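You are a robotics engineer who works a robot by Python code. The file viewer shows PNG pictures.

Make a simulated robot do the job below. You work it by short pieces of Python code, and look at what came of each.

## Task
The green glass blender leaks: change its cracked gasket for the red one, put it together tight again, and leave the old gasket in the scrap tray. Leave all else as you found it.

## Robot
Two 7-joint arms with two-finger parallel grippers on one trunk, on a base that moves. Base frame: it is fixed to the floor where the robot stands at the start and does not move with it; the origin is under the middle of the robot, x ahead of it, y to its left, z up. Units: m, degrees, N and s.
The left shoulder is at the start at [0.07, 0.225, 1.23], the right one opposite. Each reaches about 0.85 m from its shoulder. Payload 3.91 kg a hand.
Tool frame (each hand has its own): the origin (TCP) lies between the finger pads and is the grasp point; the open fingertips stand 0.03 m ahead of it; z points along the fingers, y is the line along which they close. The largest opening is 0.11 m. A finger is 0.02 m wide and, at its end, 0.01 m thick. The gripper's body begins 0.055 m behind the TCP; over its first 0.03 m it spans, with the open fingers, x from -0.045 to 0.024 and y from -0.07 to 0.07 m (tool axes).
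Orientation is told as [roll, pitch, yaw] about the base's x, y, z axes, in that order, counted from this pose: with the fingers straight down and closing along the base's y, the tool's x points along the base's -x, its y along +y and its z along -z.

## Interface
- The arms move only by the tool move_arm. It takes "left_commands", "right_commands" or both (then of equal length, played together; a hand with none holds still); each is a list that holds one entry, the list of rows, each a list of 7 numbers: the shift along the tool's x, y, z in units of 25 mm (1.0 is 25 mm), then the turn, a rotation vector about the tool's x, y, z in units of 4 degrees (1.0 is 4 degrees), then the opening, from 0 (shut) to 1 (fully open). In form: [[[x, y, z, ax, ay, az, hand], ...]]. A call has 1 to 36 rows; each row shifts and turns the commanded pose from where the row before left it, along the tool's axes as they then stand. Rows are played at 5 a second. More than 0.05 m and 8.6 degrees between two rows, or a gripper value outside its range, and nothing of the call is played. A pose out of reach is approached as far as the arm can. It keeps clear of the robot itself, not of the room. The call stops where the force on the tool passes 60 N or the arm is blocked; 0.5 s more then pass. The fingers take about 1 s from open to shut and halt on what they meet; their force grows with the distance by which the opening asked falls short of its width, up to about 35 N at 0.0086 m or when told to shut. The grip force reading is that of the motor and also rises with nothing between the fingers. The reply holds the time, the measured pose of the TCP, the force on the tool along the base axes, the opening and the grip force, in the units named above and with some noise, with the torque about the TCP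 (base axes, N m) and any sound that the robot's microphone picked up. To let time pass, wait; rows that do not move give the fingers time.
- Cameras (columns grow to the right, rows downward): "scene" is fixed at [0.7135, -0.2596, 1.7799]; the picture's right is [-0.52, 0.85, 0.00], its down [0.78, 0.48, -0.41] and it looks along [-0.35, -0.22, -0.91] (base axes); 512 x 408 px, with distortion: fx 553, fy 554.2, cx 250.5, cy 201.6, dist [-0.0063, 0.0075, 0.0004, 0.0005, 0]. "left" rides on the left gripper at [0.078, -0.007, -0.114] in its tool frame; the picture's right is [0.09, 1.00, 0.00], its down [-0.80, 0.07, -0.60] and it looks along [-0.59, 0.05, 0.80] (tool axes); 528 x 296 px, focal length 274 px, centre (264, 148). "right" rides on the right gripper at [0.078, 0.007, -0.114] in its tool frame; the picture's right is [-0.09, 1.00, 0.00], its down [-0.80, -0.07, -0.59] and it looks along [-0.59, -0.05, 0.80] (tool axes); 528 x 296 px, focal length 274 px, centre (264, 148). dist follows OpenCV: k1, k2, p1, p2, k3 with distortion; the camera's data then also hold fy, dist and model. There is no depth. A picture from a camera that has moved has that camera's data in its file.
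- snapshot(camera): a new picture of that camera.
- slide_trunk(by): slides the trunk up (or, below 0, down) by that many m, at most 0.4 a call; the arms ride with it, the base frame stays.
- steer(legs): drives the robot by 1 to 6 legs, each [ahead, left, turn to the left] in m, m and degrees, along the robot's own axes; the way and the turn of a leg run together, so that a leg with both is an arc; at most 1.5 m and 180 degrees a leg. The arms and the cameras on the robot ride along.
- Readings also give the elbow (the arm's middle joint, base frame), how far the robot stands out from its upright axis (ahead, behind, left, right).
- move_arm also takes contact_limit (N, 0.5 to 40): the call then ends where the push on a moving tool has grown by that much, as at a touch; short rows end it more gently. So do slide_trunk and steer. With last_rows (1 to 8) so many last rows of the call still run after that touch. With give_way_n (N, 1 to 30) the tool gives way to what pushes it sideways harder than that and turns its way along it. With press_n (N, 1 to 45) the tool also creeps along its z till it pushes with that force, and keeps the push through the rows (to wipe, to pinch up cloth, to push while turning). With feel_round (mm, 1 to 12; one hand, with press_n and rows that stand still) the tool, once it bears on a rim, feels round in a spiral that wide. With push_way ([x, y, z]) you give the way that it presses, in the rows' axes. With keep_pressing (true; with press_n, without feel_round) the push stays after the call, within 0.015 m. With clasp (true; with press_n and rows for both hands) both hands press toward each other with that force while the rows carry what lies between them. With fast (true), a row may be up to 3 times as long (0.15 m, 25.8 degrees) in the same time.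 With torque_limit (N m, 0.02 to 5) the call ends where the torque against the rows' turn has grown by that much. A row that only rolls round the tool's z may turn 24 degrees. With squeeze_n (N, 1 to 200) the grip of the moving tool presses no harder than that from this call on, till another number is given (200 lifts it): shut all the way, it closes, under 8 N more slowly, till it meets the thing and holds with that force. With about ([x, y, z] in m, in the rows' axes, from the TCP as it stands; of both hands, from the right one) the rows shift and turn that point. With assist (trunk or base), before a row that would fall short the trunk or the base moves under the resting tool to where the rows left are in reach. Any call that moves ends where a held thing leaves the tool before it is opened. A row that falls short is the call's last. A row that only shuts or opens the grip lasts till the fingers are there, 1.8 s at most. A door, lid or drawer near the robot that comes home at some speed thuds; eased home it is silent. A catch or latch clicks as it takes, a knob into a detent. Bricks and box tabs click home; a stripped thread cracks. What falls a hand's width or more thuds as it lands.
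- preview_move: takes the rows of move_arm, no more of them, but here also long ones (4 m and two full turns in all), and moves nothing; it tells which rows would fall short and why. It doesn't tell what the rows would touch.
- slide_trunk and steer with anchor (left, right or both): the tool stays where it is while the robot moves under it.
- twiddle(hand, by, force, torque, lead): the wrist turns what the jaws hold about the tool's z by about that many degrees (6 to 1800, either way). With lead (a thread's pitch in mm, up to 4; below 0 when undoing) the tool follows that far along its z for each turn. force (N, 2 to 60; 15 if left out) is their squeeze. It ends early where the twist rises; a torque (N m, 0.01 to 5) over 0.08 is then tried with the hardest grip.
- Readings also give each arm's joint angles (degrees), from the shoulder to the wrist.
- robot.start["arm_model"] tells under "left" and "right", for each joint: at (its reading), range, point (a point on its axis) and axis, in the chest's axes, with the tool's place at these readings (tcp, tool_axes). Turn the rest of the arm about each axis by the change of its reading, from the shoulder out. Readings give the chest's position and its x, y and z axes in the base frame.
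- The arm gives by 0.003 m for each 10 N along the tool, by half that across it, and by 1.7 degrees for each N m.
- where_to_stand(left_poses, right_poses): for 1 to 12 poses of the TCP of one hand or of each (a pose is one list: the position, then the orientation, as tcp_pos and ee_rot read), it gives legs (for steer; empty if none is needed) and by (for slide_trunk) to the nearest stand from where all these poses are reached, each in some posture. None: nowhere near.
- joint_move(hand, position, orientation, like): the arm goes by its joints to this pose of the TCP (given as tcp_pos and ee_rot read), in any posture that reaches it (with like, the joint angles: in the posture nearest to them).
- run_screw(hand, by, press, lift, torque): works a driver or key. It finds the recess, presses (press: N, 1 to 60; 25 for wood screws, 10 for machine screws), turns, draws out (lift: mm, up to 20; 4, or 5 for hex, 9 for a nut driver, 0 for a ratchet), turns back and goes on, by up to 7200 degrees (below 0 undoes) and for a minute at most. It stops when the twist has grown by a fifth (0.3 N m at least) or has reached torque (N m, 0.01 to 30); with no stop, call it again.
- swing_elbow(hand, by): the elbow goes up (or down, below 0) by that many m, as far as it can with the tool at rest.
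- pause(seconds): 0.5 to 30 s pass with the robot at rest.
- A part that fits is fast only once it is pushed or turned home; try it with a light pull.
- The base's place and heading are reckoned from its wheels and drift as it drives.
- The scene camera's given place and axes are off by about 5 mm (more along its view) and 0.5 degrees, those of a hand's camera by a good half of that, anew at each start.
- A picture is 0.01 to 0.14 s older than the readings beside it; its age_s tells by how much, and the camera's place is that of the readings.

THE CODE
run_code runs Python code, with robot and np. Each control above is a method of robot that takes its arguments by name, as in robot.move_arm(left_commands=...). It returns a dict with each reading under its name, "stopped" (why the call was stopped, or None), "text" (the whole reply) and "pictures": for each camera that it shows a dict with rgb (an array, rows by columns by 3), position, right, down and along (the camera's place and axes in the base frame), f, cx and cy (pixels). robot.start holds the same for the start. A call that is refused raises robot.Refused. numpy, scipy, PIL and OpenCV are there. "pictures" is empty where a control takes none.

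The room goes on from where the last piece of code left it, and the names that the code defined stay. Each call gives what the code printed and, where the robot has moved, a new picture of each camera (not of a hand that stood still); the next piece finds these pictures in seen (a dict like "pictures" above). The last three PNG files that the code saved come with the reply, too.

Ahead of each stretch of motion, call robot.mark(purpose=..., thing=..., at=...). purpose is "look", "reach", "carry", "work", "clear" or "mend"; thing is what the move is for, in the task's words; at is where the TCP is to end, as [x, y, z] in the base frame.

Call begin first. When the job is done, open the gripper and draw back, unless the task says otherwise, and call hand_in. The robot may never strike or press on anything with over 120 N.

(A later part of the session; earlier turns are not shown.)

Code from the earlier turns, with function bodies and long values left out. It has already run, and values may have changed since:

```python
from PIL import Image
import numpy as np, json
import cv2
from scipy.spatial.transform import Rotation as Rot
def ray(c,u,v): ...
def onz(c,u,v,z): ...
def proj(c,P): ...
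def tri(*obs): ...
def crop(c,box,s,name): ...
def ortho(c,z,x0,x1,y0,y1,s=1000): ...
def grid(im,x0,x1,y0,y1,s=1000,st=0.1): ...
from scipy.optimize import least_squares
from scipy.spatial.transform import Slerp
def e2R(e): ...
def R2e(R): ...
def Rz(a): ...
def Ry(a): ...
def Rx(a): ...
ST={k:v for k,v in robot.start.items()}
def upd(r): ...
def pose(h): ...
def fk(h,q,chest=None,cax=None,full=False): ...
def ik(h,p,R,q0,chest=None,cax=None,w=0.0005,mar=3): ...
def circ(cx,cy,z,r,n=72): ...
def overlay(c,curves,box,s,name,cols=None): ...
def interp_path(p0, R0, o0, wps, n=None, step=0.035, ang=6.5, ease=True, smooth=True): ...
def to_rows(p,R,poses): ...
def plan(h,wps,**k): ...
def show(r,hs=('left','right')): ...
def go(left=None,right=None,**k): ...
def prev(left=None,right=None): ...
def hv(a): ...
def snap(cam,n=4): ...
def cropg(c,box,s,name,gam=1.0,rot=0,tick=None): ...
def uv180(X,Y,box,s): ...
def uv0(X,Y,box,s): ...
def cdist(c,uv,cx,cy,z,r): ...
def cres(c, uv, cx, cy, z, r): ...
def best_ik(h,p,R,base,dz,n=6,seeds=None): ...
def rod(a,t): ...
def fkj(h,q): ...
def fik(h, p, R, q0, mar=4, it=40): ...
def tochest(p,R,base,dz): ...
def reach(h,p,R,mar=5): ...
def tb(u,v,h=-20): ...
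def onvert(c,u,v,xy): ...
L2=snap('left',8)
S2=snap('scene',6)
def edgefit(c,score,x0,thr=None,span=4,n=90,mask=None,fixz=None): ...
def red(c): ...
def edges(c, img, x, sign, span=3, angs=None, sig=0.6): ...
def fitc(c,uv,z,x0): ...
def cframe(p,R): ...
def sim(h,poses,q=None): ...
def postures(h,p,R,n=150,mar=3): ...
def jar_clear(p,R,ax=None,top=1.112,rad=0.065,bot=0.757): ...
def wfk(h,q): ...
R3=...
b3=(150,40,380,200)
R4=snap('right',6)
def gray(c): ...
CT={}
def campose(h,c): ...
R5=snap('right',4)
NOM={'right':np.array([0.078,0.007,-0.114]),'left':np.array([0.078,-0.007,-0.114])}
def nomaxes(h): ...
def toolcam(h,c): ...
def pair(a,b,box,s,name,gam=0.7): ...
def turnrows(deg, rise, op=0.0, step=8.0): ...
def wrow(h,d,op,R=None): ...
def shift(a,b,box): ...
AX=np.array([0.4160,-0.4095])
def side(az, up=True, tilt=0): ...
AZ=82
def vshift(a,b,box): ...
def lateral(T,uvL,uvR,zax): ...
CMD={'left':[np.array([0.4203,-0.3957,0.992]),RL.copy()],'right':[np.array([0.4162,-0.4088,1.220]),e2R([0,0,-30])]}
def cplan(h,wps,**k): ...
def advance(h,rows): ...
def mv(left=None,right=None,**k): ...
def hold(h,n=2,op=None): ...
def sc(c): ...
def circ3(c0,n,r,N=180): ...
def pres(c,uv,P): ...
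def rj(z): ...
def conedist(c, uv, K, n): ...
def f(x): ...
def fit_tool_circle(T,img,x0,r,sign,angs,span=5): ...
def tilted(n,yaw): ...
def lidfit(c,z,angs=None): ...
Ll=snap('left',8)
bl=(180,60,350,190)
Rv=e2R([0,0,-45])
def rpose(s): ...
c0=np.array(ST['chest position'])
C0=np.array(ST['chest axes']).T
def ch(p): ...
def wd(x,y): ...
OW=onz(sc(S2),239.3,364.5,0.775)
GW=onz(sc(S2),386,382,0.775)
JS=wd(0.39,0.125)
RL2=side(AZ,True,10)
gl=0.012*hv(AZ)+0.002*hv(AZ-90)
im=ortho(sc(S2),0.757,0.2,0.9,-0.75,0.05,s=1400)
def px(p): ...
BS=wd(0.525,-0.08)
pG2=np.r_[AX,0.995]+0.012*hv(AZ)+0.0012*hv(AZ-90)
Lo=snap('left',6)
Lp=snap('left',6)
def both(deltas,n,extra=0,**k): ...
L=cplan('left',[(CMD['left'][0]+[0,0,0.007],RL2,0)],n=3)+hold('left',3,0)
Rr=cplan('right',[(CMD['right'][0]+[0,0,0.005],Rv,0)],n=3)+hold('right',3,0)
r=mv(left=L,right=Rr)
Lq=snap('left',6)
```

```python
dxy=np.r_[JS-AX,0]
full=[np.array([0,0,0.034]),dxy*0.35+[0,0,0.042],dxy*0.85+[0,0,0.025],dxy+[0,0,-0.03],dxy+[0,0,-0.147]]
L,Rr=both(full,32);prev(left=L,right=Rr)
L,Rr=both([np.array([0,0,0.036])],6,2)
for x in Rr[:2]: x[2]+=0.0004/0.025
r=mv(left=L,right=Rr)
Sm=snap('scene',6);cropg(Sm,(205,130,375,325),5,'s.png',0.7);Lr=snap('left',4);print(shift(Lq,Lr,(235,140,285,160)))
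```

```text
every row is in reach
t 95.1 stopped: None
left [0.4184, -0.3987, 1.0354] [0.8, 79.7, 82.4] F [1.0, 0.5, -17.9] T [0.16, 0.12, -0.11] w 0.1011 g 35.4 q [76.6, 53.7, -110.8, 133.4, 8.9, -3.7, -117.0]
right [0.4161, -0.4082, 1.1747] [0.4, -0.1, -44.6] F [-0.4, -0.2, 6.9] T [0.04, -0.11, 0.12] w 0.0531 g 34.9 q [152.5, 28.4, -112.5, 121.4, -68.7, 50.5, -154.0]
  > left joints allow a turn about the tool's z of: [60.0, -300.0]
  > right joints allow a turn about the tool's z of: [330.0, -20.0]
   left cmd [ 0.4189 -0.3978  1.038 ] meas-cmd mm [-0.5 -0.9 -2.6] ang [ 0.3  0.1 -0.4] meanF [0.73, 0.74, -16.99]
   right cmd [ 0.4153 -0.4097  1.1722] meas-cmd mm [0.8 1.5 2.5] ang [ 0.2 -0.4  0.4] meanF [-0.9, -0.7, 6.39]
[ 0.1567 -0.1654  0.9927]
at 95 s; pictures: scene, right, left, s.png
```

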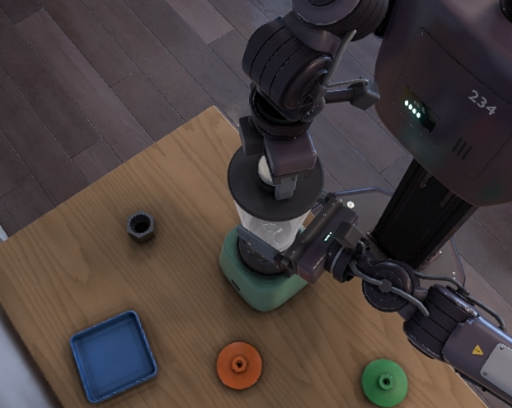

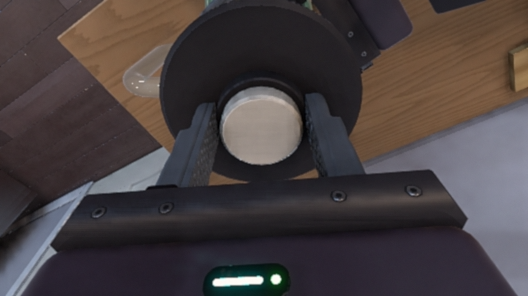

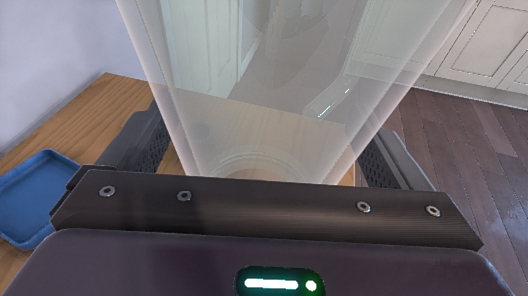

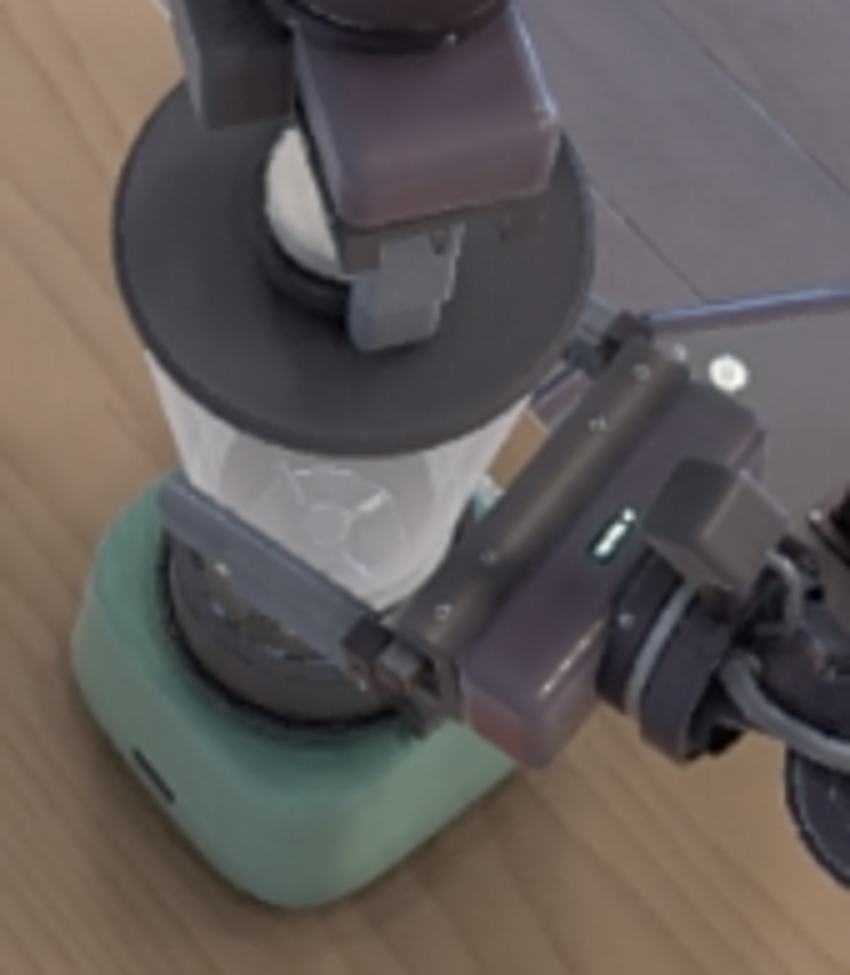

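```python
print('blade tip',onvert(Ll,*uv0(700,350,bl,8),AX+0.027*hv(250)[:2]))
wp=[dxy*0.12+[0,0,0.008],dxy*0.5+[0,0,0.008],dxy*0.9+[0,0,-0.015],dxy+[0,0,-0.07],dxy+[0,0,-0.176]]
L,Rr=both(wp,26,2)
for x in Rr[:2]: x[2]-=0.0003/0.025
prev(left=L,right=Rr)
r=mv(left=L,right=Rr)
Sn=snap('scene',6);cropg(Sn,(205,200,450,408),5,'s.png',0.7);Ls=snap('left',4);print(shift(Lq,Ls,(235,140,285,160)))
```

```text
blade tip [ 0.407  -0.4349  0.9264]
every row is in reach
t 101.0 stopped: None
left [0.5311, -0.2198, 0.8603] [-0.8, 79.9, 80.8] F [-0.9, 0.5, -15.4] T [0.14, -0.14, -0.15] w 0.1011 g 35.0 q [65.2, 67.4, -122.9, 103.6, 20.5, 39.4, -127.7]
right [0.5278, -0.2307, 0.9997] [0.2, -0.3, -44.6] F [0.7, -1.0, 4.7] T [-0.05, -0.06, 0.1] w 0.0531 g 35.0 q [125.7, -13.0, -116.5, 91.3, -53.6, 33.2, -138.7]
  > left joints allow a turn about the tool's z of: [50.0, -310.0]
  > right joints allow a turn about the tool's z of: [320.0, -30.0]
   left cmd [ 0.5302 -0.2208  0.862 ] meas-cmd mm [ 0.9  1.  -1.7] ang [ 0.1 -0.2 -0.4] meanF [0.07, 1.48, -15.59]
   right cmd [ 0.5267 -0.2328  0.9968] meas-cmd mm [1.1 2.1 2.9] ang [-0.1 -0.4  0.4] meanF [0.74, -0.98, 4.72]
[-0.4423 -0.8111  1.1363]
at 101 s; pictures: scene, right, left, s.png
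```

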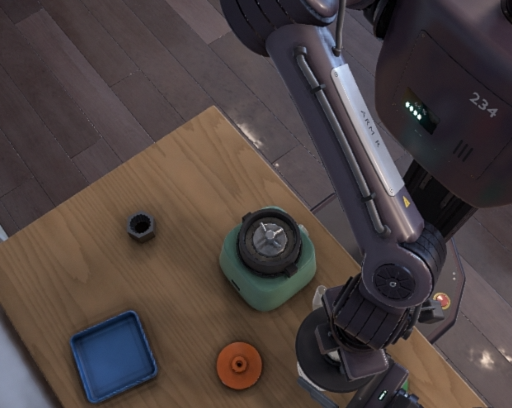

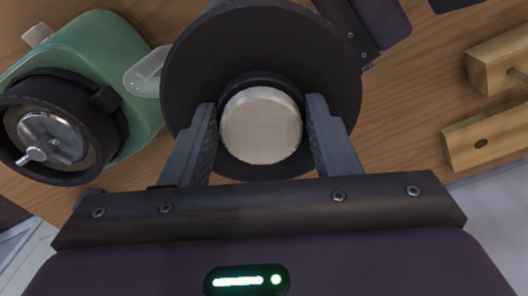

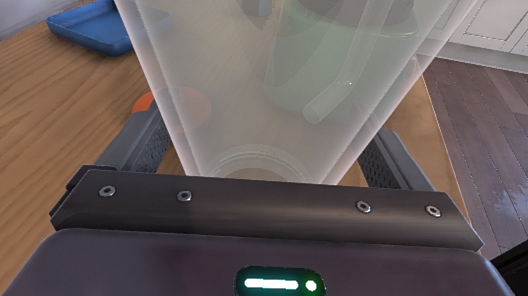

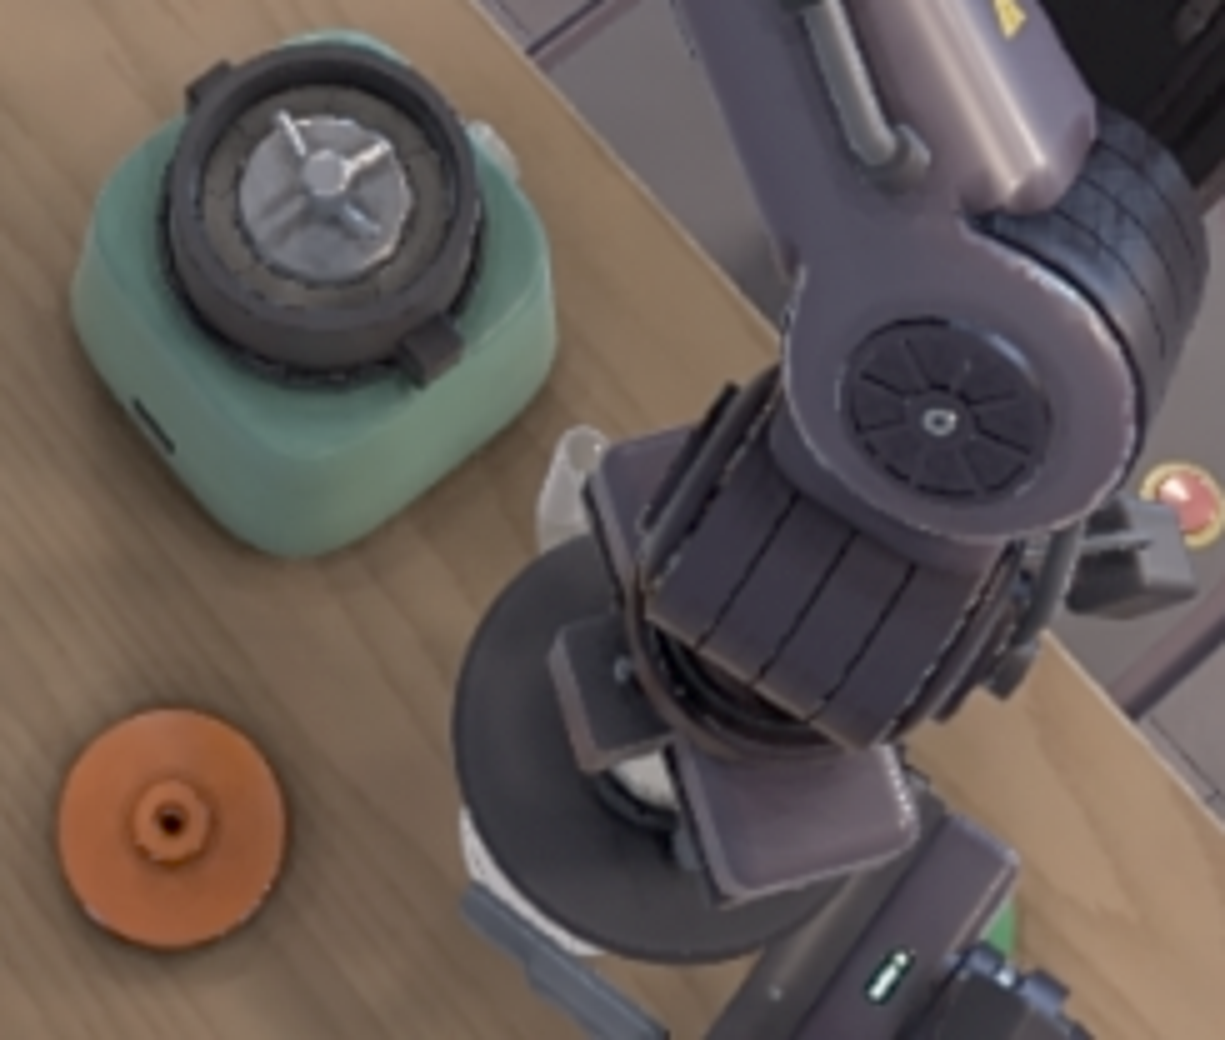

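```python
R17=snap('right',8)
L,Rr=both([np.array([0,0,-0.032])],16)
L=to_rows(*CMD['left'],[(CMD['left'][0]+[0,0,-z],RL2,0) for z in np.cumsum([.004,.005,.005]+[.0015]*12)])
Rr=to_rows(*CMD['right'],[(CMD['right'][0]+[0,0,-z],Rv,0) for z in np.cumsum([.004,.005,.005]+[.0015]*12)])
r=mv(left=L,right=Rr,contact_limit=6)
r=upd(robot.pause(seconds=0.5));show(r);print(r['left_mean force'],r['right_mean force'])
cropg(R17,(0,60,170,200),8,'r.png',0.6)
```

```text
t 102.8 stopped: stopped in row 6 (right hand): the force on the tool changed by as much as was asked; the commanded pose now lies on the row's line, as far along as the tool got
left [0.5308, -0.221, 0.8459] [-2.0, 80.0, 79.6] F [-1.6, 1.8, -11.3] T [0.02, -0.09, 0.02] w 0.1011 g 35.4 q [62.9, 65.3, -122.5, 100.8, 22.4, 40.0, -127.8]
right [0.5275, -0.2306, 0.9848] [0.6, -0.2, -44.7] F [2.1, -1.6, 0.4] T [0.02, -0.13, -0.02] w 0.0531 g 34.7 q [124.0, -13.2, -117.5, 91.8, -52.5, 31.0, -138.1]
  > left joints allow a turn about the tool's z of: [50.0, -320.0]
  > right joints allow a turn about the tool's z of: [320.0, -30.0]
  > stopped in row 6 (right hand): the force on the tool changed by as much as was asked; the commanded pose now lies on the row's line, as far along as the tool got
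   left cmd [ 0.5308 -0.221   0.8459] meas-cmd mm [0. 0. 0.] ang [0. 0. 0.] meanF None
   right cmd [ 0.5275 -0.2306  0.9848] meas-cmd mm [0. 0. 0.] ang [0. 0. 0.] meanF None
t 103.3 stopped: None
left [0.5307, -0.221, 0.8461] [-1.9, 79.9, 79.7] F [-2.0, 0.6, -9.7] T [0.04, -0.1, 0.02] w 0.1011 g 34.9 q [62.9, 65.4, -122.5, 100.8, 22.3, 40.0, -127.8]
right [0.5269, -0.2317, 0.9838] [0.3, -0.5, -44.8] F [1.5, -1.5, 0.0] T [0.02, -0.19, 0.0] w 0.0531 g 34.6 q [124.1, -13.6, -117.5, 91.5, -52.7, 31.3, -138.2]
[-1.88, 1.34, -10.64] [2.0, -0.72, 0.64]
at 103 s; pictures: scene, right, left, r.png
```

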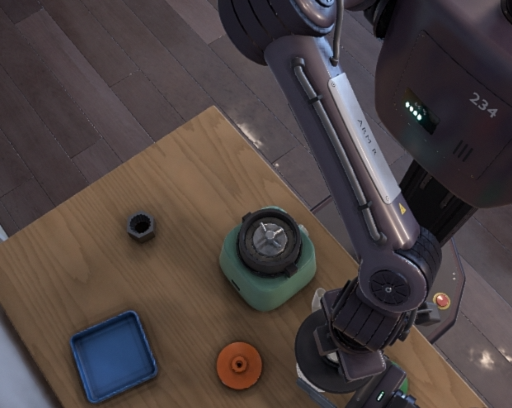

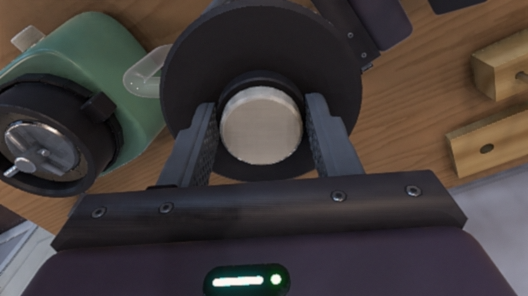

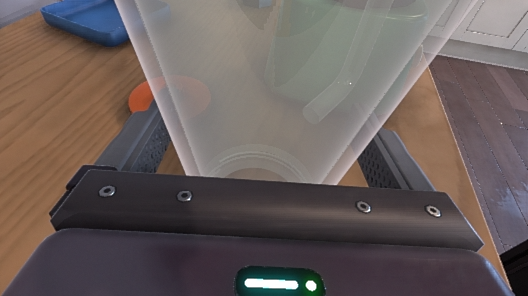

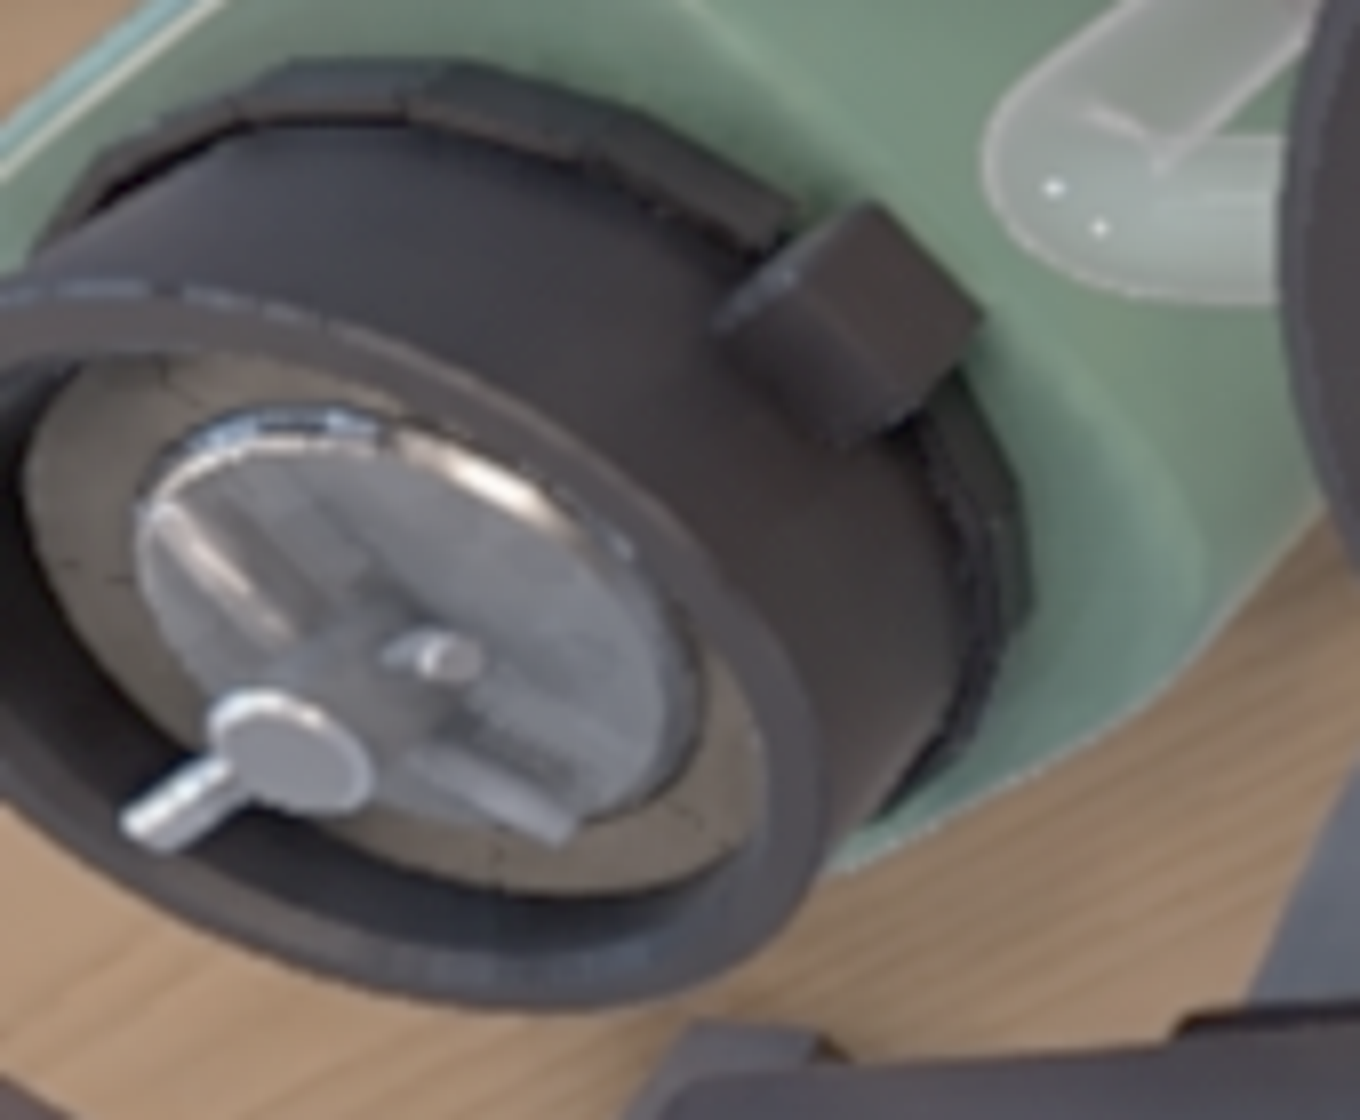

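```python
CMD['left']=[np.array([0.5308,-0.221,0.846]),RL2];CMD['right']=[np.array([0.5272,-0.2312,0.9843]),Rv]
L,Rr=both([np.array([0,0,-0.007])],5,3)
r=mv(left=L,right=Rr)
```

```text
t 105.0 stopped: None
left [0.5321, -0.2228, 0.8446] [0.3, 80.5, 81.8] F [0.6, 2.0, 7.6] T [-0.08, 0.24, -0.18] w 0.1011 g 35.4 q [61.8, 64.6, -121.8, 99.5, 23.5, 41.0, -126.6]
right [0.5286, -0.2334, 0.9834] [0.3, -0.6, -44.8] F [2.7, -5.0, 14.9] T [0.01, -0.12, 0.11] w 0.0531 g 34.4 q [123.8, -13.8, -118.0, 90.8, -52.7, 31.4, -138.7]
  > left joints allow a turn about the tool's z of: [50.0, -320.0]
  > right joints allow a turn about the tool's z of: [320.0, -30.0]
   left cmd [ 0.5308 -0.221   0.839 ] meas-cmd mm [ 1.3 -1.8  5.6] ang [-0.5  0.1 -0.5] meanF [-0.28, 2.0, 8.54]
   right cmd [ 0.5272 -0.2312  0.9773] meas-cmd mm [ 1.4 -2.2  6.1] ang [-0.2 -0.6  0.2] meanF [3.03, -5.18, 14.41]
at 105 s; pictures: scene
```

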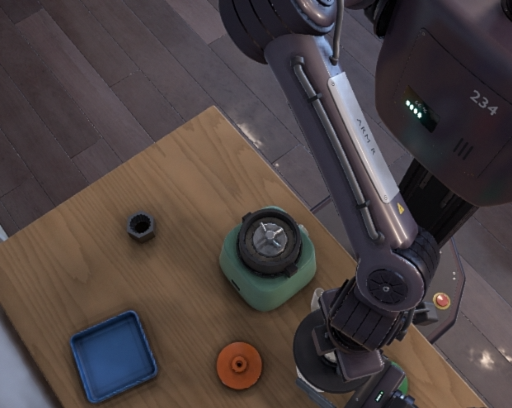

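```python
robot.mark(purpose="clear",thing="blender jar (let go on the table)",at=[0.528,-0.233,0.984])
L=[wrow('left',[0.0005,-0.001,0.0045],0,RL2),[0]*7,[0,0,0,0,0,0,1.0],[0,0,0,0,0,0,1.0],[0,0,0,0,0,0,1.0],[0,0,0,0,0,0,1.0]]
Rr=[wrow('right',[0.0007,-0.001,0.005],0,Rv),[0]*7,[0]*7,[0,0,0,0,0,0,0.62],[0,0,0,0,0,0,0.62],[0,0,0,0,0,0,0.62]]
r=mv(left=L,right=Rr)
PLs=CMD['left'][0].copy();PRs=CMD['right'][0].copy()
R18=snap('right',8);So=snap('scene',8);Lt=snap('left',4);print(lidfit(R18,0.036))
def rc(c,h='right'):
    # picture with the corrected camera mount
    d=dict(c);C=np.stack([c['right'],c['down'],c['along']],1);R=C@nomaxes(h).T;d['position']=c['position']+R@(CT[h][0]-NOM[h]);return d
b17=(0,60,170,200);bn=(205,200,450,408)
pts=dict(hub=((292,752),(325,171)),farup=((145,830),(283,115)),nearup=((450,657),(378,235)),flatfront=((175,510),(388,145)),flatback=((565,825),(275,232)))
for k_,(a,b) in pts.items(): print(k_,tri((rc(R17),*uv0(*a,b17,8)),(sc(Sn),*uv0(*b,bn,5))))
cropg(So,(235,203,305,280),15,'s.png',0.6)
```

```text
t 107.9 stopped: None
left [0.5311, -0.224, 0.8426] [-1.1, 80.2, 80.3] F [0.3, -0.6, 0.2] T [0.0, 0.0, 0.04] w 0.1101 g 0.1 q [61.9, 64.5, -121.9, 99.8, 23.1, 40.2, -127.3]
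right [0.5269, -0.2334, 0.9833] [0.0, 0.0, -44.8] F [-0.2, -0.1, 0.6] T [0.01, 0.01, 0.0] w 0.0677 g 0.0 q [123.8, -13.4, -117.9, 91.2, -52.7, 31.8, -138.6]
  > left joints allow a turn about the tool's z of: [50.0, -320.0]
  > right joints allow a turn about the tool's z of: [320.0, -30.0]
   left cmd [ 0.5313 -0.222   0.8435] meas-cmd mm [-0.2 -2.  -0.9] ang [-0.2 -0.2 -0.6] meanF [-0.16, 0.23, 0.5]
   right cmd [ 0.5279 -0.2322  0.9823] meas-cmd mm [-1.  -1.2  1. ] ang [0.  0.  0.2] meanF [0.85, -1.1, 0.8]
(array([-0.0022,  0.0011,  0.0358]), 1.6404299365673791)
hub (array([ 0.4184, -0.4106,  0.9215]), [0.0023, 0.0023])
farup (array([ 0.4087, -0.4328,  0.9218]), [0.0024, 0.0024])
nearup (array([ 0.4286, -0.384 ,  0.9232]), [0.0019, 0.0019])
flatfront (array([ 0.3953, -0.3995,  0.9085]), [0.003, 0.003])
flatback (array([ 0.4425, -0.4151,  0.9112]), [0.0027, 0.0027])
at 108 s; pictures: scene, right, left, s.png
```

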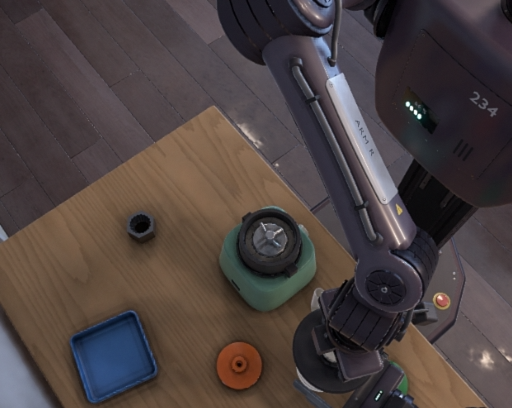

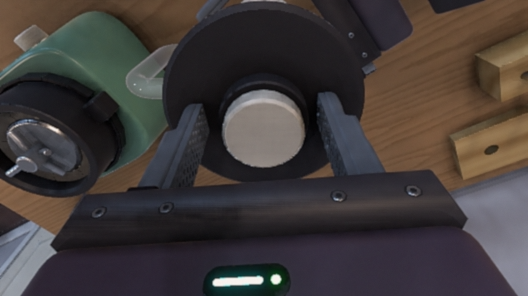

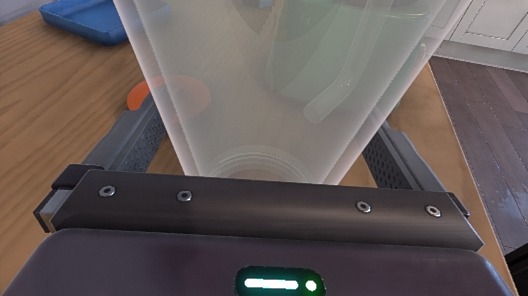

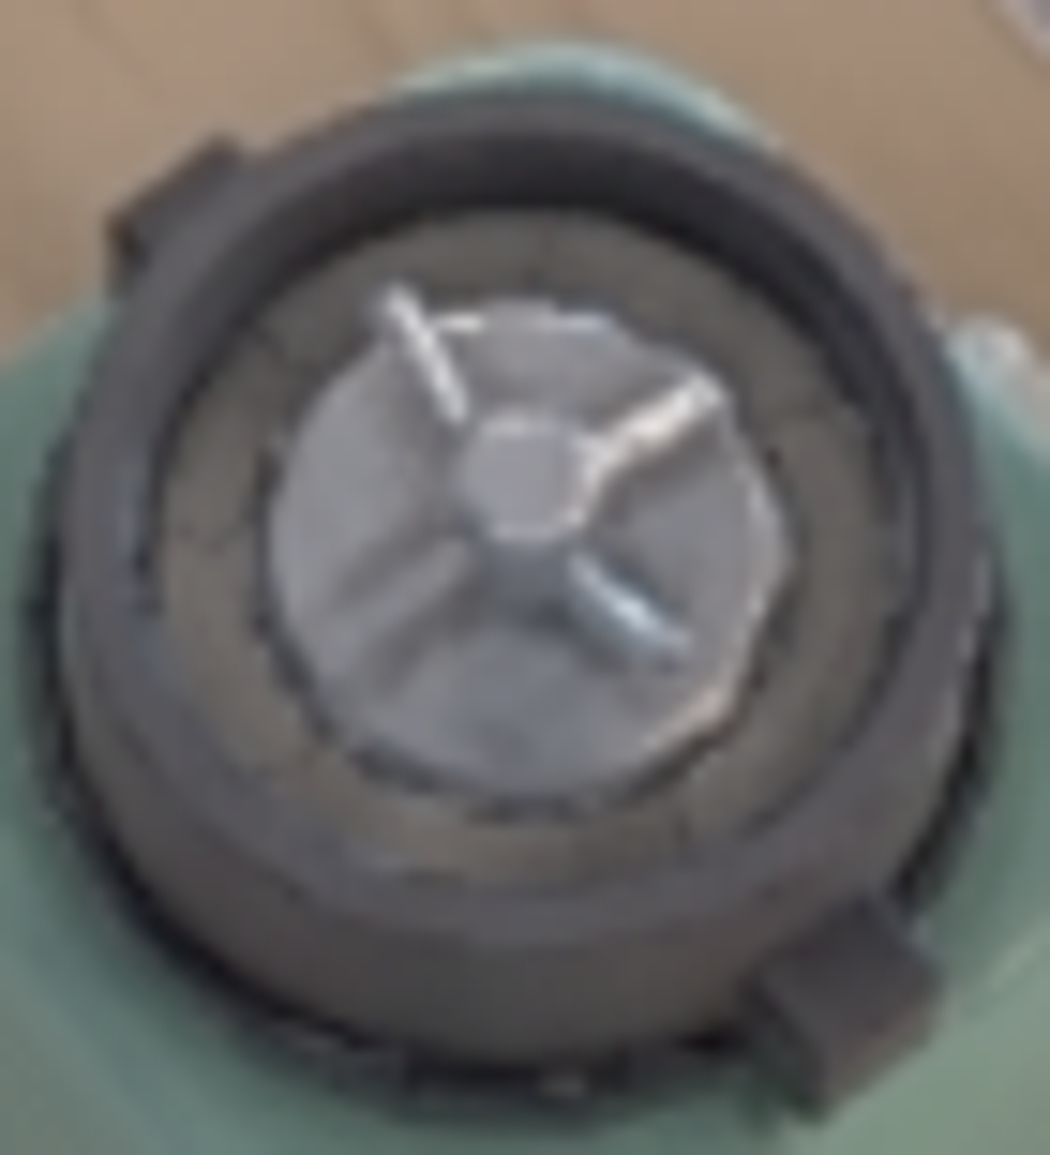

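```python
GN=np.array([0.845,0.0864,0.772])
HB=np.array([0.4165,-0.4095])
wr=[(np.r_[JS,1.045],Rv,0.62),(np.r_[(JS+HB)/2,1.05],e2R([0,0,-78]),0.45),(np.r_[HB,0.995],e2R([0,0,-110]),0.30)]
prev(right=cplan('right',wr))
for yaw in (70,90,50,-110):
    wl=[(PLs+0.085*hv(AZ)+[0,0,0.02],RL2,1.0),(np.array([0.66,0.0,1.02]),Slerp([0,1],Rot.from_matrix([RL2,e2R([0,0,yaw])]))(0.6).as_matrix(),1.0),(np.r_[GN[:2],0.93],e2R([0,0,yaw]),0.95),(np.r_[GN[:2],0.80],e2R([0,0,yaw]),0.9)]
    rows=cplan('left',wl,step=0.045,ang=8);print(yaw,len(rows));
    try: prev(left=rows[:36])
    except robot.Refused as e: print(e)
    o=sim('left',interp_path(*CMD['left'],1,wl));print(o[-1],max(e for q,e in o))
```

```text
every row is in reach
70 18
left hand would fall short: row 13, 14 (row 13: joint 3, 7 at its end (1 is at the shoulder); short by 0.008 m and 1.0 degrees; another posture of the arm reaches the last pose; with assist the robot looks for a place from which the rows are in reach)
(array([  79.7863,   31.824 , -146.    ,   22.003 ,  -45.4923,   48.183 , -163.7044]), np.float64(5.72616697995268e-05)) 0.005741350358069331
90 18
every row is in reach
(array([  75.3032,   28.7452, -142.6863,   12.5983,  -50.6399,   50.4783, -149.7656]), np.float64(3.513969266192271e-05)) 8.816086763729386e-05
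50 19
left hand would fall short: row 11, 12, 13, 14, 15, 16, 17, 18, 19 (row 11: joint 3, 7 at its end (1 is at the shoulder); short by 0.044 m and 6.0 degrees; another posture of the arm reaches the last pose; with assist the robot looks for a place from which the rows are in reach)
(array([  86.7077,   38.3866, -146.    ,   38.5945,  -38.2887,   37.3396, -171.    ]), np.float64(0.028205758000892457)) 0.05131546145376862
-110 29
every row is in reach
(array([  75.034 ,   28.5326, -142.5672,   12.0147,  -50.9026,   50.6589,    9.9239]), np.float64(3.4910453965767256e-05)) 9.054024773877632e-05
at 108 s; pictures: scene
```

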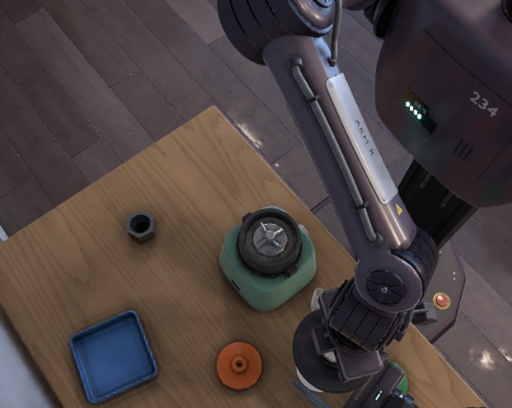

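```python
TR=np.array([0.7096,-0.5522])
def cf(p,R,dz): 
    a,b=cframe(np.array(p,float),R);return a-[0,0,dz],b
sL=[90,10,-130,80,-60,20,-100];sR=[110,15,-130,90,-50,10,0]
for dz in (0,-0.08,-0.14):
    print('trunk',dz)
    for nm,h,p,yaw,s0 in [('gasket','left',[*GN[:2],0.80],90,[80,30,-140,30,-50,45,-150]),('gasket hi','left',[*GN[:2],1.0],90,[120,30,-140,50,-50,45,-150]),('tray','right',[*TR,0.80],160,[80,-5,-140,30,-30,40,0]),('hub','right',[*HB,0.945],-110,sR),('knob up','right',[*AX,1.18],-45,[152,28,-112,121,-68,50,-150]),('jar knob hi','right',[*JS,1.18],-45,[144,-10,-111,83,-62,56,-148])]+[(f'BS{x},{y}',h,[*wd(x,y),0.80],160,sL if h=='left' else sR) for x,y in ((0.525,-0.08),(0.53,-0.10),(0.545,-0.065)) for h in ('left','right')]:
        q,e=fik(h,*cf(p,e2R([0,0,yaw]),dz),s0,mar=2,it=80);print('  ',nm,h,q.round(),round(e,4))
```

```text
trunk 0
   gasket left [  79.   31. -145.   19.  -47.   48. -146.] 0.0
   gasket hi left [ 108.   37. -145.   34.  -76.   44. -163.] 0.0
   tray right [  76.  -11. -145.   10.  -54.   48.  -44.] 0.0293
   hub right [ 133.   14. -137.  128.  -40.   15.  -78.] 0.0001
   knob up right [ 153.   29. -114.  121.  -69.   52. -156.] 0.0
   jar knob hi right [ 146.   -9. -111.   83.  -63.   58. -149.] 0.0
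   BS0.525,-0.08 left [  79.  -19. -115.   34.  -69.   11.  -32.] 0.0001
   BS0.525,-0.08 right [  98.    7. -138.   75.  -45.   18.  -18.] 0.0
   BS0.53,-0.1 left [ 60. -21. -43.  20. -68. -60. -75.] 0.0001
   BS0.53,-0.1 right [  98.    9. -139.   76.  -44.   18.  -20.] 0.0
   BS0.545,-0.065 left [  78.  -21. -118.   27.  -69.   15.  -36.] 0.0
   BS0.545,-0.065 right [  96.    3. -138.   68.  -45.   22.  -19.] 0.0
trunk -0.08
   gasket left [  93.   37. -141.   32.  -61.   41. -154.] 0.0
   gasket hi left [ 117.   37. -145.   35.  -82.   43. -170.] 0.0165
   tray right [  91.   -7. -145.   27.  -55.   48.  -40.] 0.0122
   hub right [ 144.   20. -131.  130.  -45.   28.  -78.] 0.0001
   knob up right [ 163.   24. -116.  110.  -78.   64. -169.] 0.0
   jar knob hi right [ 157.  -14. -117.   73.  -66.   74. -158.] 0.0
   BS0.525,-0.08 left [  89.  -14. -110.   47.  -75.   12.  -27.] 0.0
   BS0.525,-0.08 right [ 108.   10. -135.   83.  -50.   22.  -17.] 0.0
   BS0.53,-0.1 left [  88.  -20. -112.   37.  -75.   16.  -29.] 0.0
   BS0.53,-0.1 right [ 108.   13. -136.   84.  -50.   22.  -19.] 0.0
   BS0.545,-0.065 left [  89.  -14. -112.   42.  -75.   15.  -31.] 0.0
   BS0.545,-0.065 right [ 106.    6. -135.   76.  -51.   25.  -18.] 0.0
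trunk -0.14
   gasket left [ 101.   38. -142.   35.  -69.   41. -158.] 0.0001
   gasket hi left [ 126.   40. -145.   40.  -82.   40. -170.] 0.0364
   tray right [  93.  -10. -145.   19.  -67.   53.  -51.] 0.005
   hub right [ 152.   24. -127.  128.  -49.   39.  -80.] 0.0
   knob up right [ 168.   23. -116.  104.  -80.   68. -170.] 0.0241
   jar knob hi right [ 165.  -21. -129.   64.  -63.   91. -164.] 0.0
   BS0.525,-0.08 left [  96.  -12. -107.   52.  -79.   16.  -25.] 0.0
   BS0.525,-0.08 right [ 115.   12. -132.   87.  -54.   26.  -17.] 0.0
   BS0.53,-0.1 left [  96.  -18. -109.   43.  -80.   19.  -28.] 0.0001
   BS0.53,-0.1 right [ 116.   14. -134.   87.  -54.   26.  -19.] 0.0
   BS0.545,-0.065 left [  96.  -12. -109.   47.  -79.   18.  -29.] 0.0
   BS0.545,-0.065 right [ 113.    8. -132.   80.  -55.   29.  -18.] 0.0
at 108 s; pictures: none, as the robot has not moved
```

```python
Rg=e2R([0,0,88]);Rh=e2R([0,0,-109])
wl=[(PLs+0.085*hv(AZ)+[0,0,0.025],RL2,1.0),(np.array([0.68,0.02,1.01]),Slerp([0,1],Rot.from_matrix([RL2,Rg]))(0.6).as_matrix(),1.0),(np.r_[GN[:2],0.975],Rg,0.95)]
wr=[(np.r_[JS,1.045],Rv,0.62),(np.r_[(JS+HB)/2,1.06],e2R([0,0,-78]),0.45),(np.r_[HB,1.055],Rh,0.30)]
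L=cplan('left',wl,n=20);Rr=cplan('right',wr,n=20);p_=prev(left=L,right=Rr)
if 'every row' in p_['text']:
    robot.mark(purpose="reach",thing="blade unit's hub (right hand) and red gasket (left hand)",at=[float(HB[0]),float(HB[1]),0.945])
    r=mv(left=L,right=Rr)
    Lu=snap('left',6);R19=snap('right',6)
    r=upd(robot.slide_trunk(by=-0.06));show(r);print(r['chest position'])
    for h in CMD: CMD[h][0]=CMD[h][0]+[0,0,-0.06]
    Lv=snap('left',8);R20=snap('right',8)
    cropg(R20,(160,0,370,170),6,'r.png',0.65);cropg(Lv,(130,0,400,190),5,'l.png',0.9)
```

```text
every row is in reach
t 114.0 stopped: None
left [0.8451, 0.0836, 0.9757] [0.2, 0.1, 87.7] F [0.4, -1.0, -0.1] T [0.0, -0.01, 0.0] w 0.1051 g 0.0 q [103.8, 38.7, -139.9, 34.4, -74.0, 39.7, -165.0]
right [0.4147, -0.4085, 1.056] [0.1, 0.1, -109.0] F [0.5, 0.8, 0.0] T [-0.03, 0.01, 0.0] w 0.0334 g 0.1 q [129.9, 29.9, -111.1, 128.7, -68.1, 26.3, -83.9]
  > left joints allow a turn about the tool's z of: [10.0, -350.0]
  > right joints allow a turn about the tool's z of: [260.0, -90.0]
   left cmd [0.845  0.0864 0.975 ] meas-cmd mm [ 0.1 -2.8  0.7] ang [-0.1  0.2 -0.3] meanF None
   right cmd [ 0.4165 -0.4095  1.055 ] meas-cmd mm [-1.8  1.   1. ] ang [ 0.1 -0.1 -0. ] meanF None
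t 115.3 stopped: None
left [0.8445, 0.0832, 0.9158] [0.2, 0.1, 87.7] F [-0.6, 0.1, 0.2] T [0.01, 0.03, 0.02] w 0.1051 g 0.1 q [104.3, 38.6, -141.0, 35.0, -73.3, 40.4, -164.2]
right [0.4136, -0.4107, 0.995] [0.1, 0.1, -109.0] F [0.2, 0.4, -1.0] T [0.02, 0.01, 0.0] w 0.0334 g 0.1 q [130.3, 29.9, -111.2, 128.7, -67.9, 26.6, -83.9]
[0.1199, -0.2116, 1.1712]
at 115 s; pictures: scene, right, left, r.png, l.png
```

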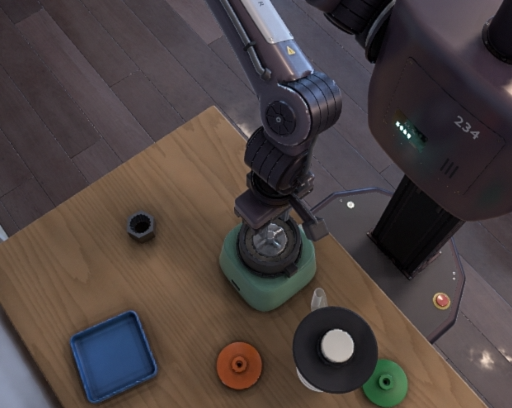

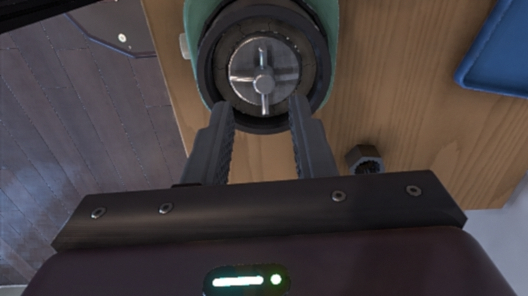

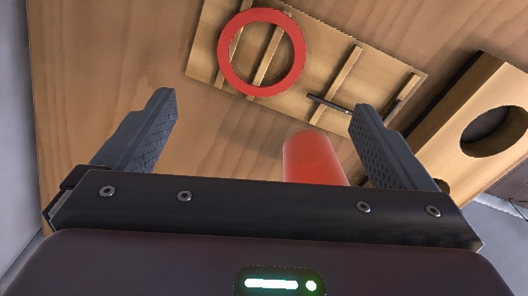

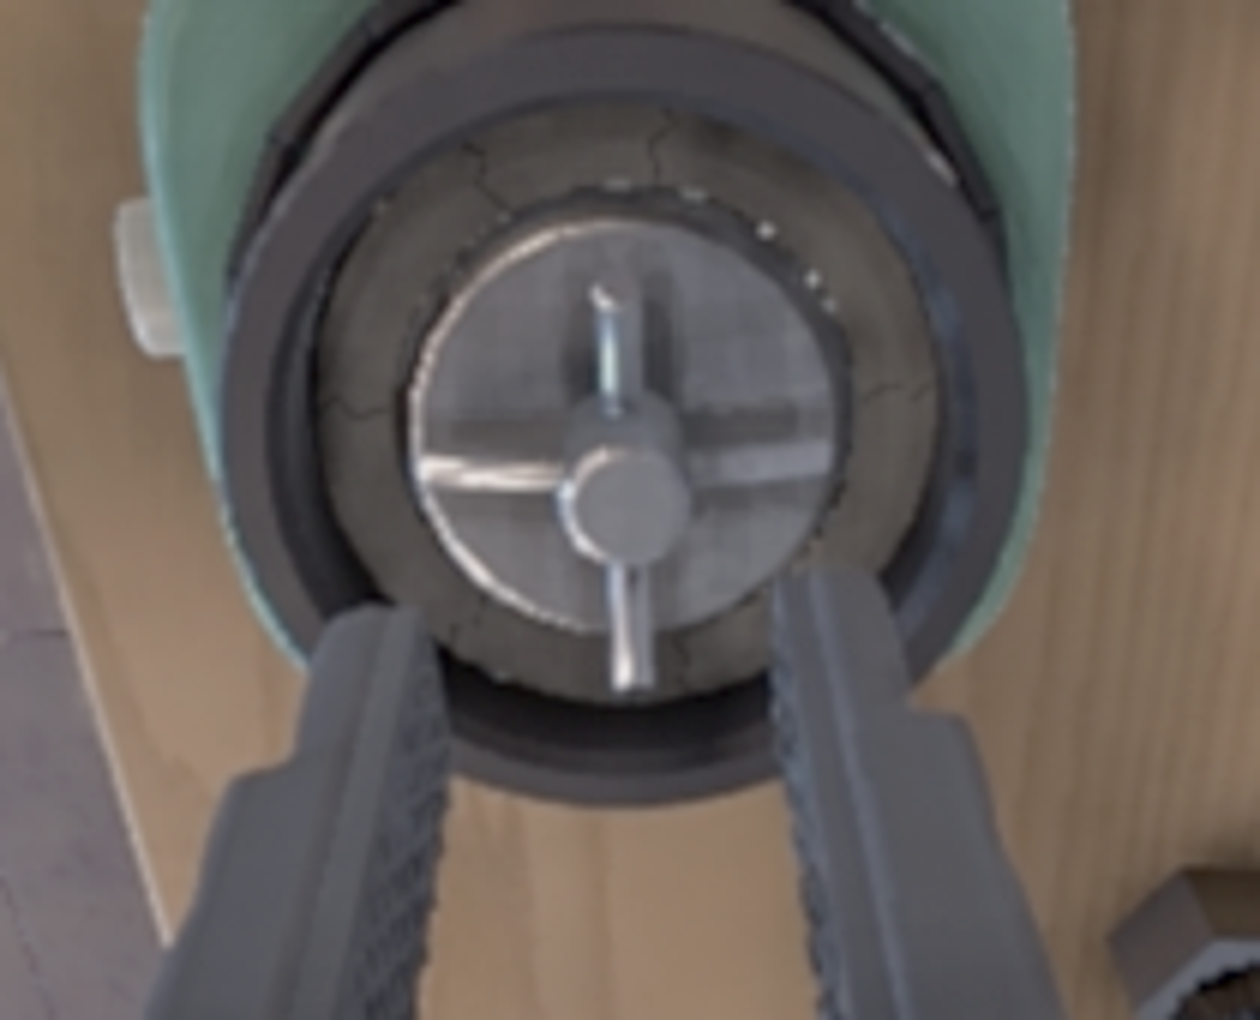

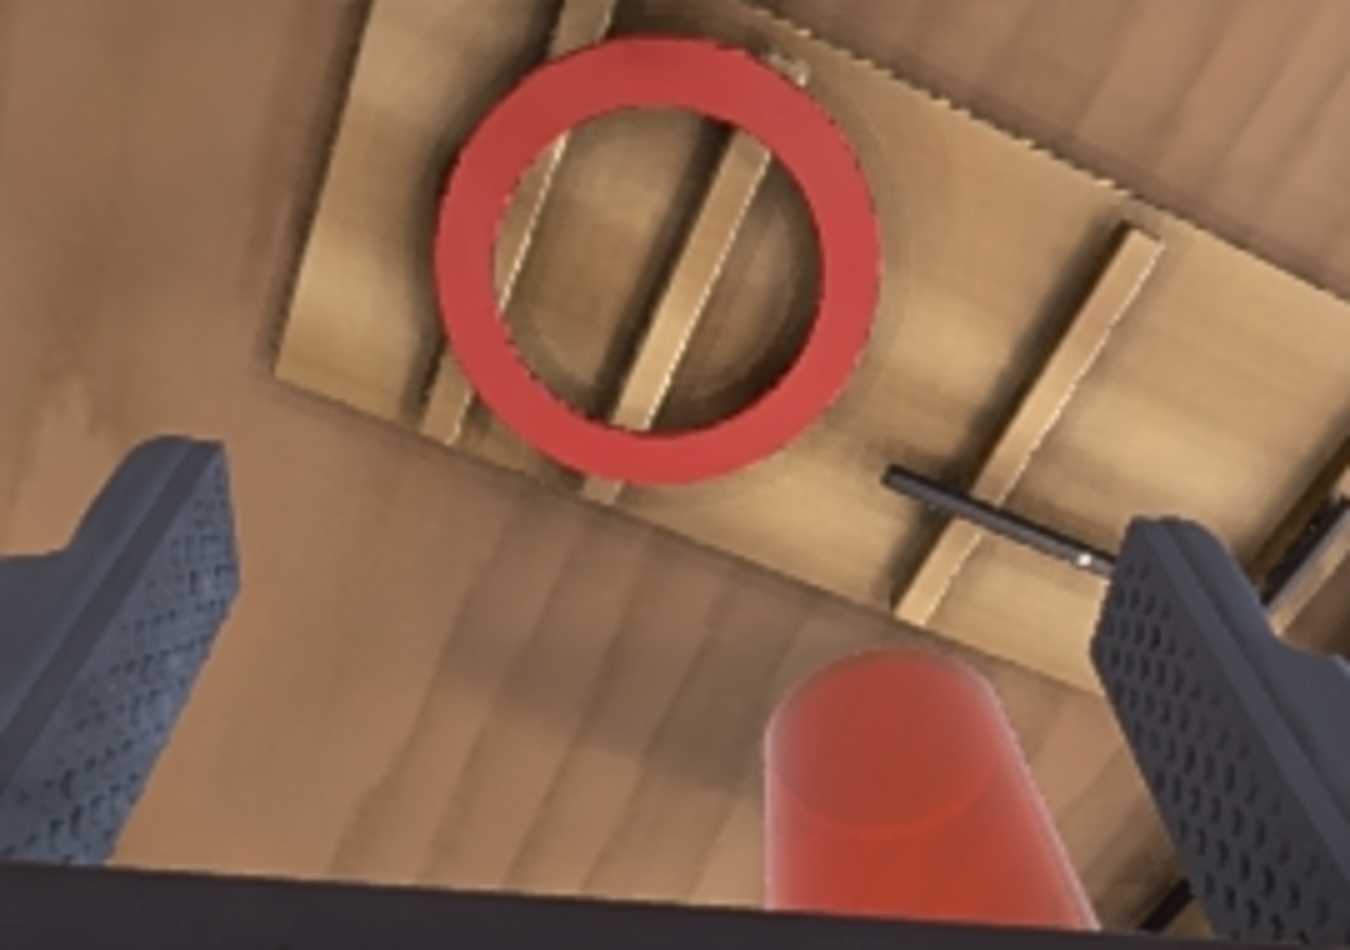

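```python
def numjac(f,h):
    return lambda x:np.stack([(f(x+d*h)-f(x-d*h))/(2*h) for d in np.eye(len(x))],1)
def multifit(obs,x0,iters=2,fixr=None):
    # obs: (cam,img,sign,angs,span)
    x=np.array(x0,float)
    for it in range(iters):
        E=[(c,edges(c,img,x,sg,span=sp if it==0 else 1.6,angs=a)) for c,img,sg,a,sp in obs]
        if fixr is None:
            f=lambda x:np.concatenate([cres(c,e,*x) for c,e in E if len(e)]);s=least_squares(f,x,jac=numjac(f,2e-4),x_scale=.001,loss='soft_l1',f_scale=.25);x=s.x
        else:
            f=lambda x:np.concatenate([cres(c,e,*x,fixr) for c,e in E if len(e)]);s=least_squares(f,x[:3],jac=numjac(f,2e-4),x_scale=.001,loss='soft_l1',f_scale=.25);x=np.r_[s.x,fixr]
    return x,round(float(np.abs(s.fun).mean()),2)
A=np.arange(0,360,4)
for r0,sg in ((0.0418,-1),(0.0302,1)):
    print('new',multifit([(c,red(c),sg,A,3) for c in (L2,Lu,Lv)],[*GN,r0]))
    print('   Lu+Lv',multifit([(c,red(c),sg,A,3) for c in (Lu,Lv)],[*GN,r0]))
a20,a19,a17=rc(R20),rc(R19),rc(R17)
b20=(160,0,370,170)
hub20=uv0(626,507,b20,6)
print('hub',tri((a20,*hub20),(a17,*uv0(292,752,b17,8))))
print('flat',tri((a20,*uv0(425,468,b20,6)),(a17,*uv0(170,512,b17,8))),tri((a20,*uv0(828,460,b20,6)),(a17,*uv0(570,830,b17,8))))
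print('up',tri((a20,*uv0(630,680,b20,6)),(a17,*uv0(142,832,b17,8))),tri((a20,*uv0(610,298,b20,6)),(a17,*uv0(450,657,b17,8))))
def ptsfit(obs,x0):
    f=lambda x:np.concatenate([cres(c,e,*x) for c,e in obs]);s=least_squares(f,x0,jac=numjac(f,2e-4),x_scale=.001);return s.x,round(float(np.abs(s.fun).mean()),2)
U20=lambda l:[uv0(*q,b20,6) for q in l];U17=lambda l:[uv0(*q,b17,8) for q in l]
DM,e=ptsfit([(a20,U20([(412,430),(470,280),(620,222),(770,280),(835,430),(780,560),(620,633),(470,570)])),(a17,U17([(140,550),(200,465),(320,440),(480,490),(620,610),(665,720),(600,810),(450,825)]))],[*HB,0.905,0.028]);print('dome',DM,e)
GO,e=ptsfit([(a20,U20([(316,380),(345,530),(480,668),(620,705),(750,672),(915,510),(942,390),(370,230)])),(a17,U17([(22,470),(70,610),(190,745),(420,868),(600,897),(720,860),(70,375)]))],[*HB,0.90,0.0415]);print('old gasket outer',GO,e)
GI,e=ptsfit([(a20,U20([(394,400),(470,235),(620,185),(780,245),(851,400)])),(a17,U17([(135,490),(200,420),(300,402),(690,640),(703,700),(670,785)]))],[*HB,0.90,0.030]);print('old gasket inner',GI,e)
CO,e=ptsfit([(a20,U20([(220,420),(330,150),(620,25),(900,140),(1030,420),(620,808),(460,778),(770,778)])),(a17,U17([(30,290),(250,300),(500,400),(750,620),(830,800),(760,940),(550,1012),(250,950),(10,810)]))],[*HB,0.915,0.05]);print('collar',CO,e)
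```

```text
new (array([0.8463, 0.09  , 0.7672, 0.0425]), 0.56)
   Lu+Lv (array([0.8464, 0.089 , 0.7714, 0.0419]), 0.43)
new (array([0.8463, 0.0899, 0.7672, 0.0308]), 0.52)
   Lu+Lv (array([0.8463, 0.0891, 0.7706, 0.0304]), 0.43)
hub (array([ 0.4172, -0.4132,  0.9186]), [0.0027, 0.0027])
flat (array([ 0.3938, -0.4027,  0.9056]), [0.0031, 0.0031]) (array([ 0.4415, -0.4245,  0.9023]), [0.003, 0.003])
up (array([ 0.408 , -0.4345,  0.9203]), [0.0025, 0.0025]) (array([ 0.4259, -0.3899,  0.9171]), [0.0031, 0.0031])
dome [ 0.4169 -0.4127  0.8983  0.0279] 2.41
old gasket outer [ 0.4176 -0.4119  0.8948  0.0417] 2.17
old gasket inner [ 0.4178 -0.411   0.8945  0.0299] 2.54
collar [ 0.416  -0.4134  0.9079  0.0514] 1.66
at 115 s; pictures: none, as the robot has not moved
```

```python
T=toolcam('right',R20);g=gray(R20)
def tfit(T,uv,r,x0):
    f=lambda x:cres(T,uv,*x,r);s=least_squares(f,x0,jac=numjac(f,2e-4),x_scale=.001,loss='soft_l1',f_scale=.3);return s.x,round(float(np.abs(s.fun).mean()),2)
co,e=tfit(T,U20([(220,420),(330,150),(620,25),(900,140),(1030,420),(620,808),(460,778),(770,778)]),0.05,[0,0,0.08]);print('collar',co,e)
go_,e=tfit(T,U20([(316,380),(345,530),(480,668),(620,705),(750,672),(915,510),(942,390),(370,230)]),0.0415,[0,0,0.095]);print('gasket',go_,e)
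dm,e=tfit(T,U20([(412,430),(470,280),(620,222),(770,280),(835,430),(780,560),(620,633),(470,570)]),0.0275,[0,0,0.09]);print('dome',dm,e)
def onaxis(T,uv,xy):
    p,d=ray(T,*uv);t=(xy[0]-p[0])/d[0];return p+t*d
print('hub top',onaxis(T,hub20,dm),'dome centre',onaxis(T,uv0(623,432,b20,6),co))
hz=onaxis(T,hub20,dm)[2]
hl=[onz(T,*uv0(*q,b20,6),hz) for q in ((558,505),(692,500))];print('hub dia',np.linalg.norm(hl[0]-hl[1]))
for q in ((425,468),(828,460)):
    print('flat blade tip on the hub line',onaxis(T,uv0(*q,b20,6),dm))
print(campose('right',R20)[0],ST['right_tcp_pos'])
```

```text
collar [-0.0006  0.0016  0.082 ] 0.36
gasket [-0.0022  0.0019  0.0997] 0.32
dome [-0.0005  0.0014  0.0926] 0.21
hub top [-0.0005  0.0019  0.0717] dome centre [-0.0006  0.0015  0.0963]
hub dia 0.016055905367918497
flat blade tip on the hub line [-0.0005 -0.0242  0.0895]
flat blade tip on the hub line [-0.0005  0.027   0.0809]
[ 0.4109 -0.4106  0.995 ] [0.4136, -0.4107, 0.995]
at 115 s; pictures: none, as the robot has not moved
```

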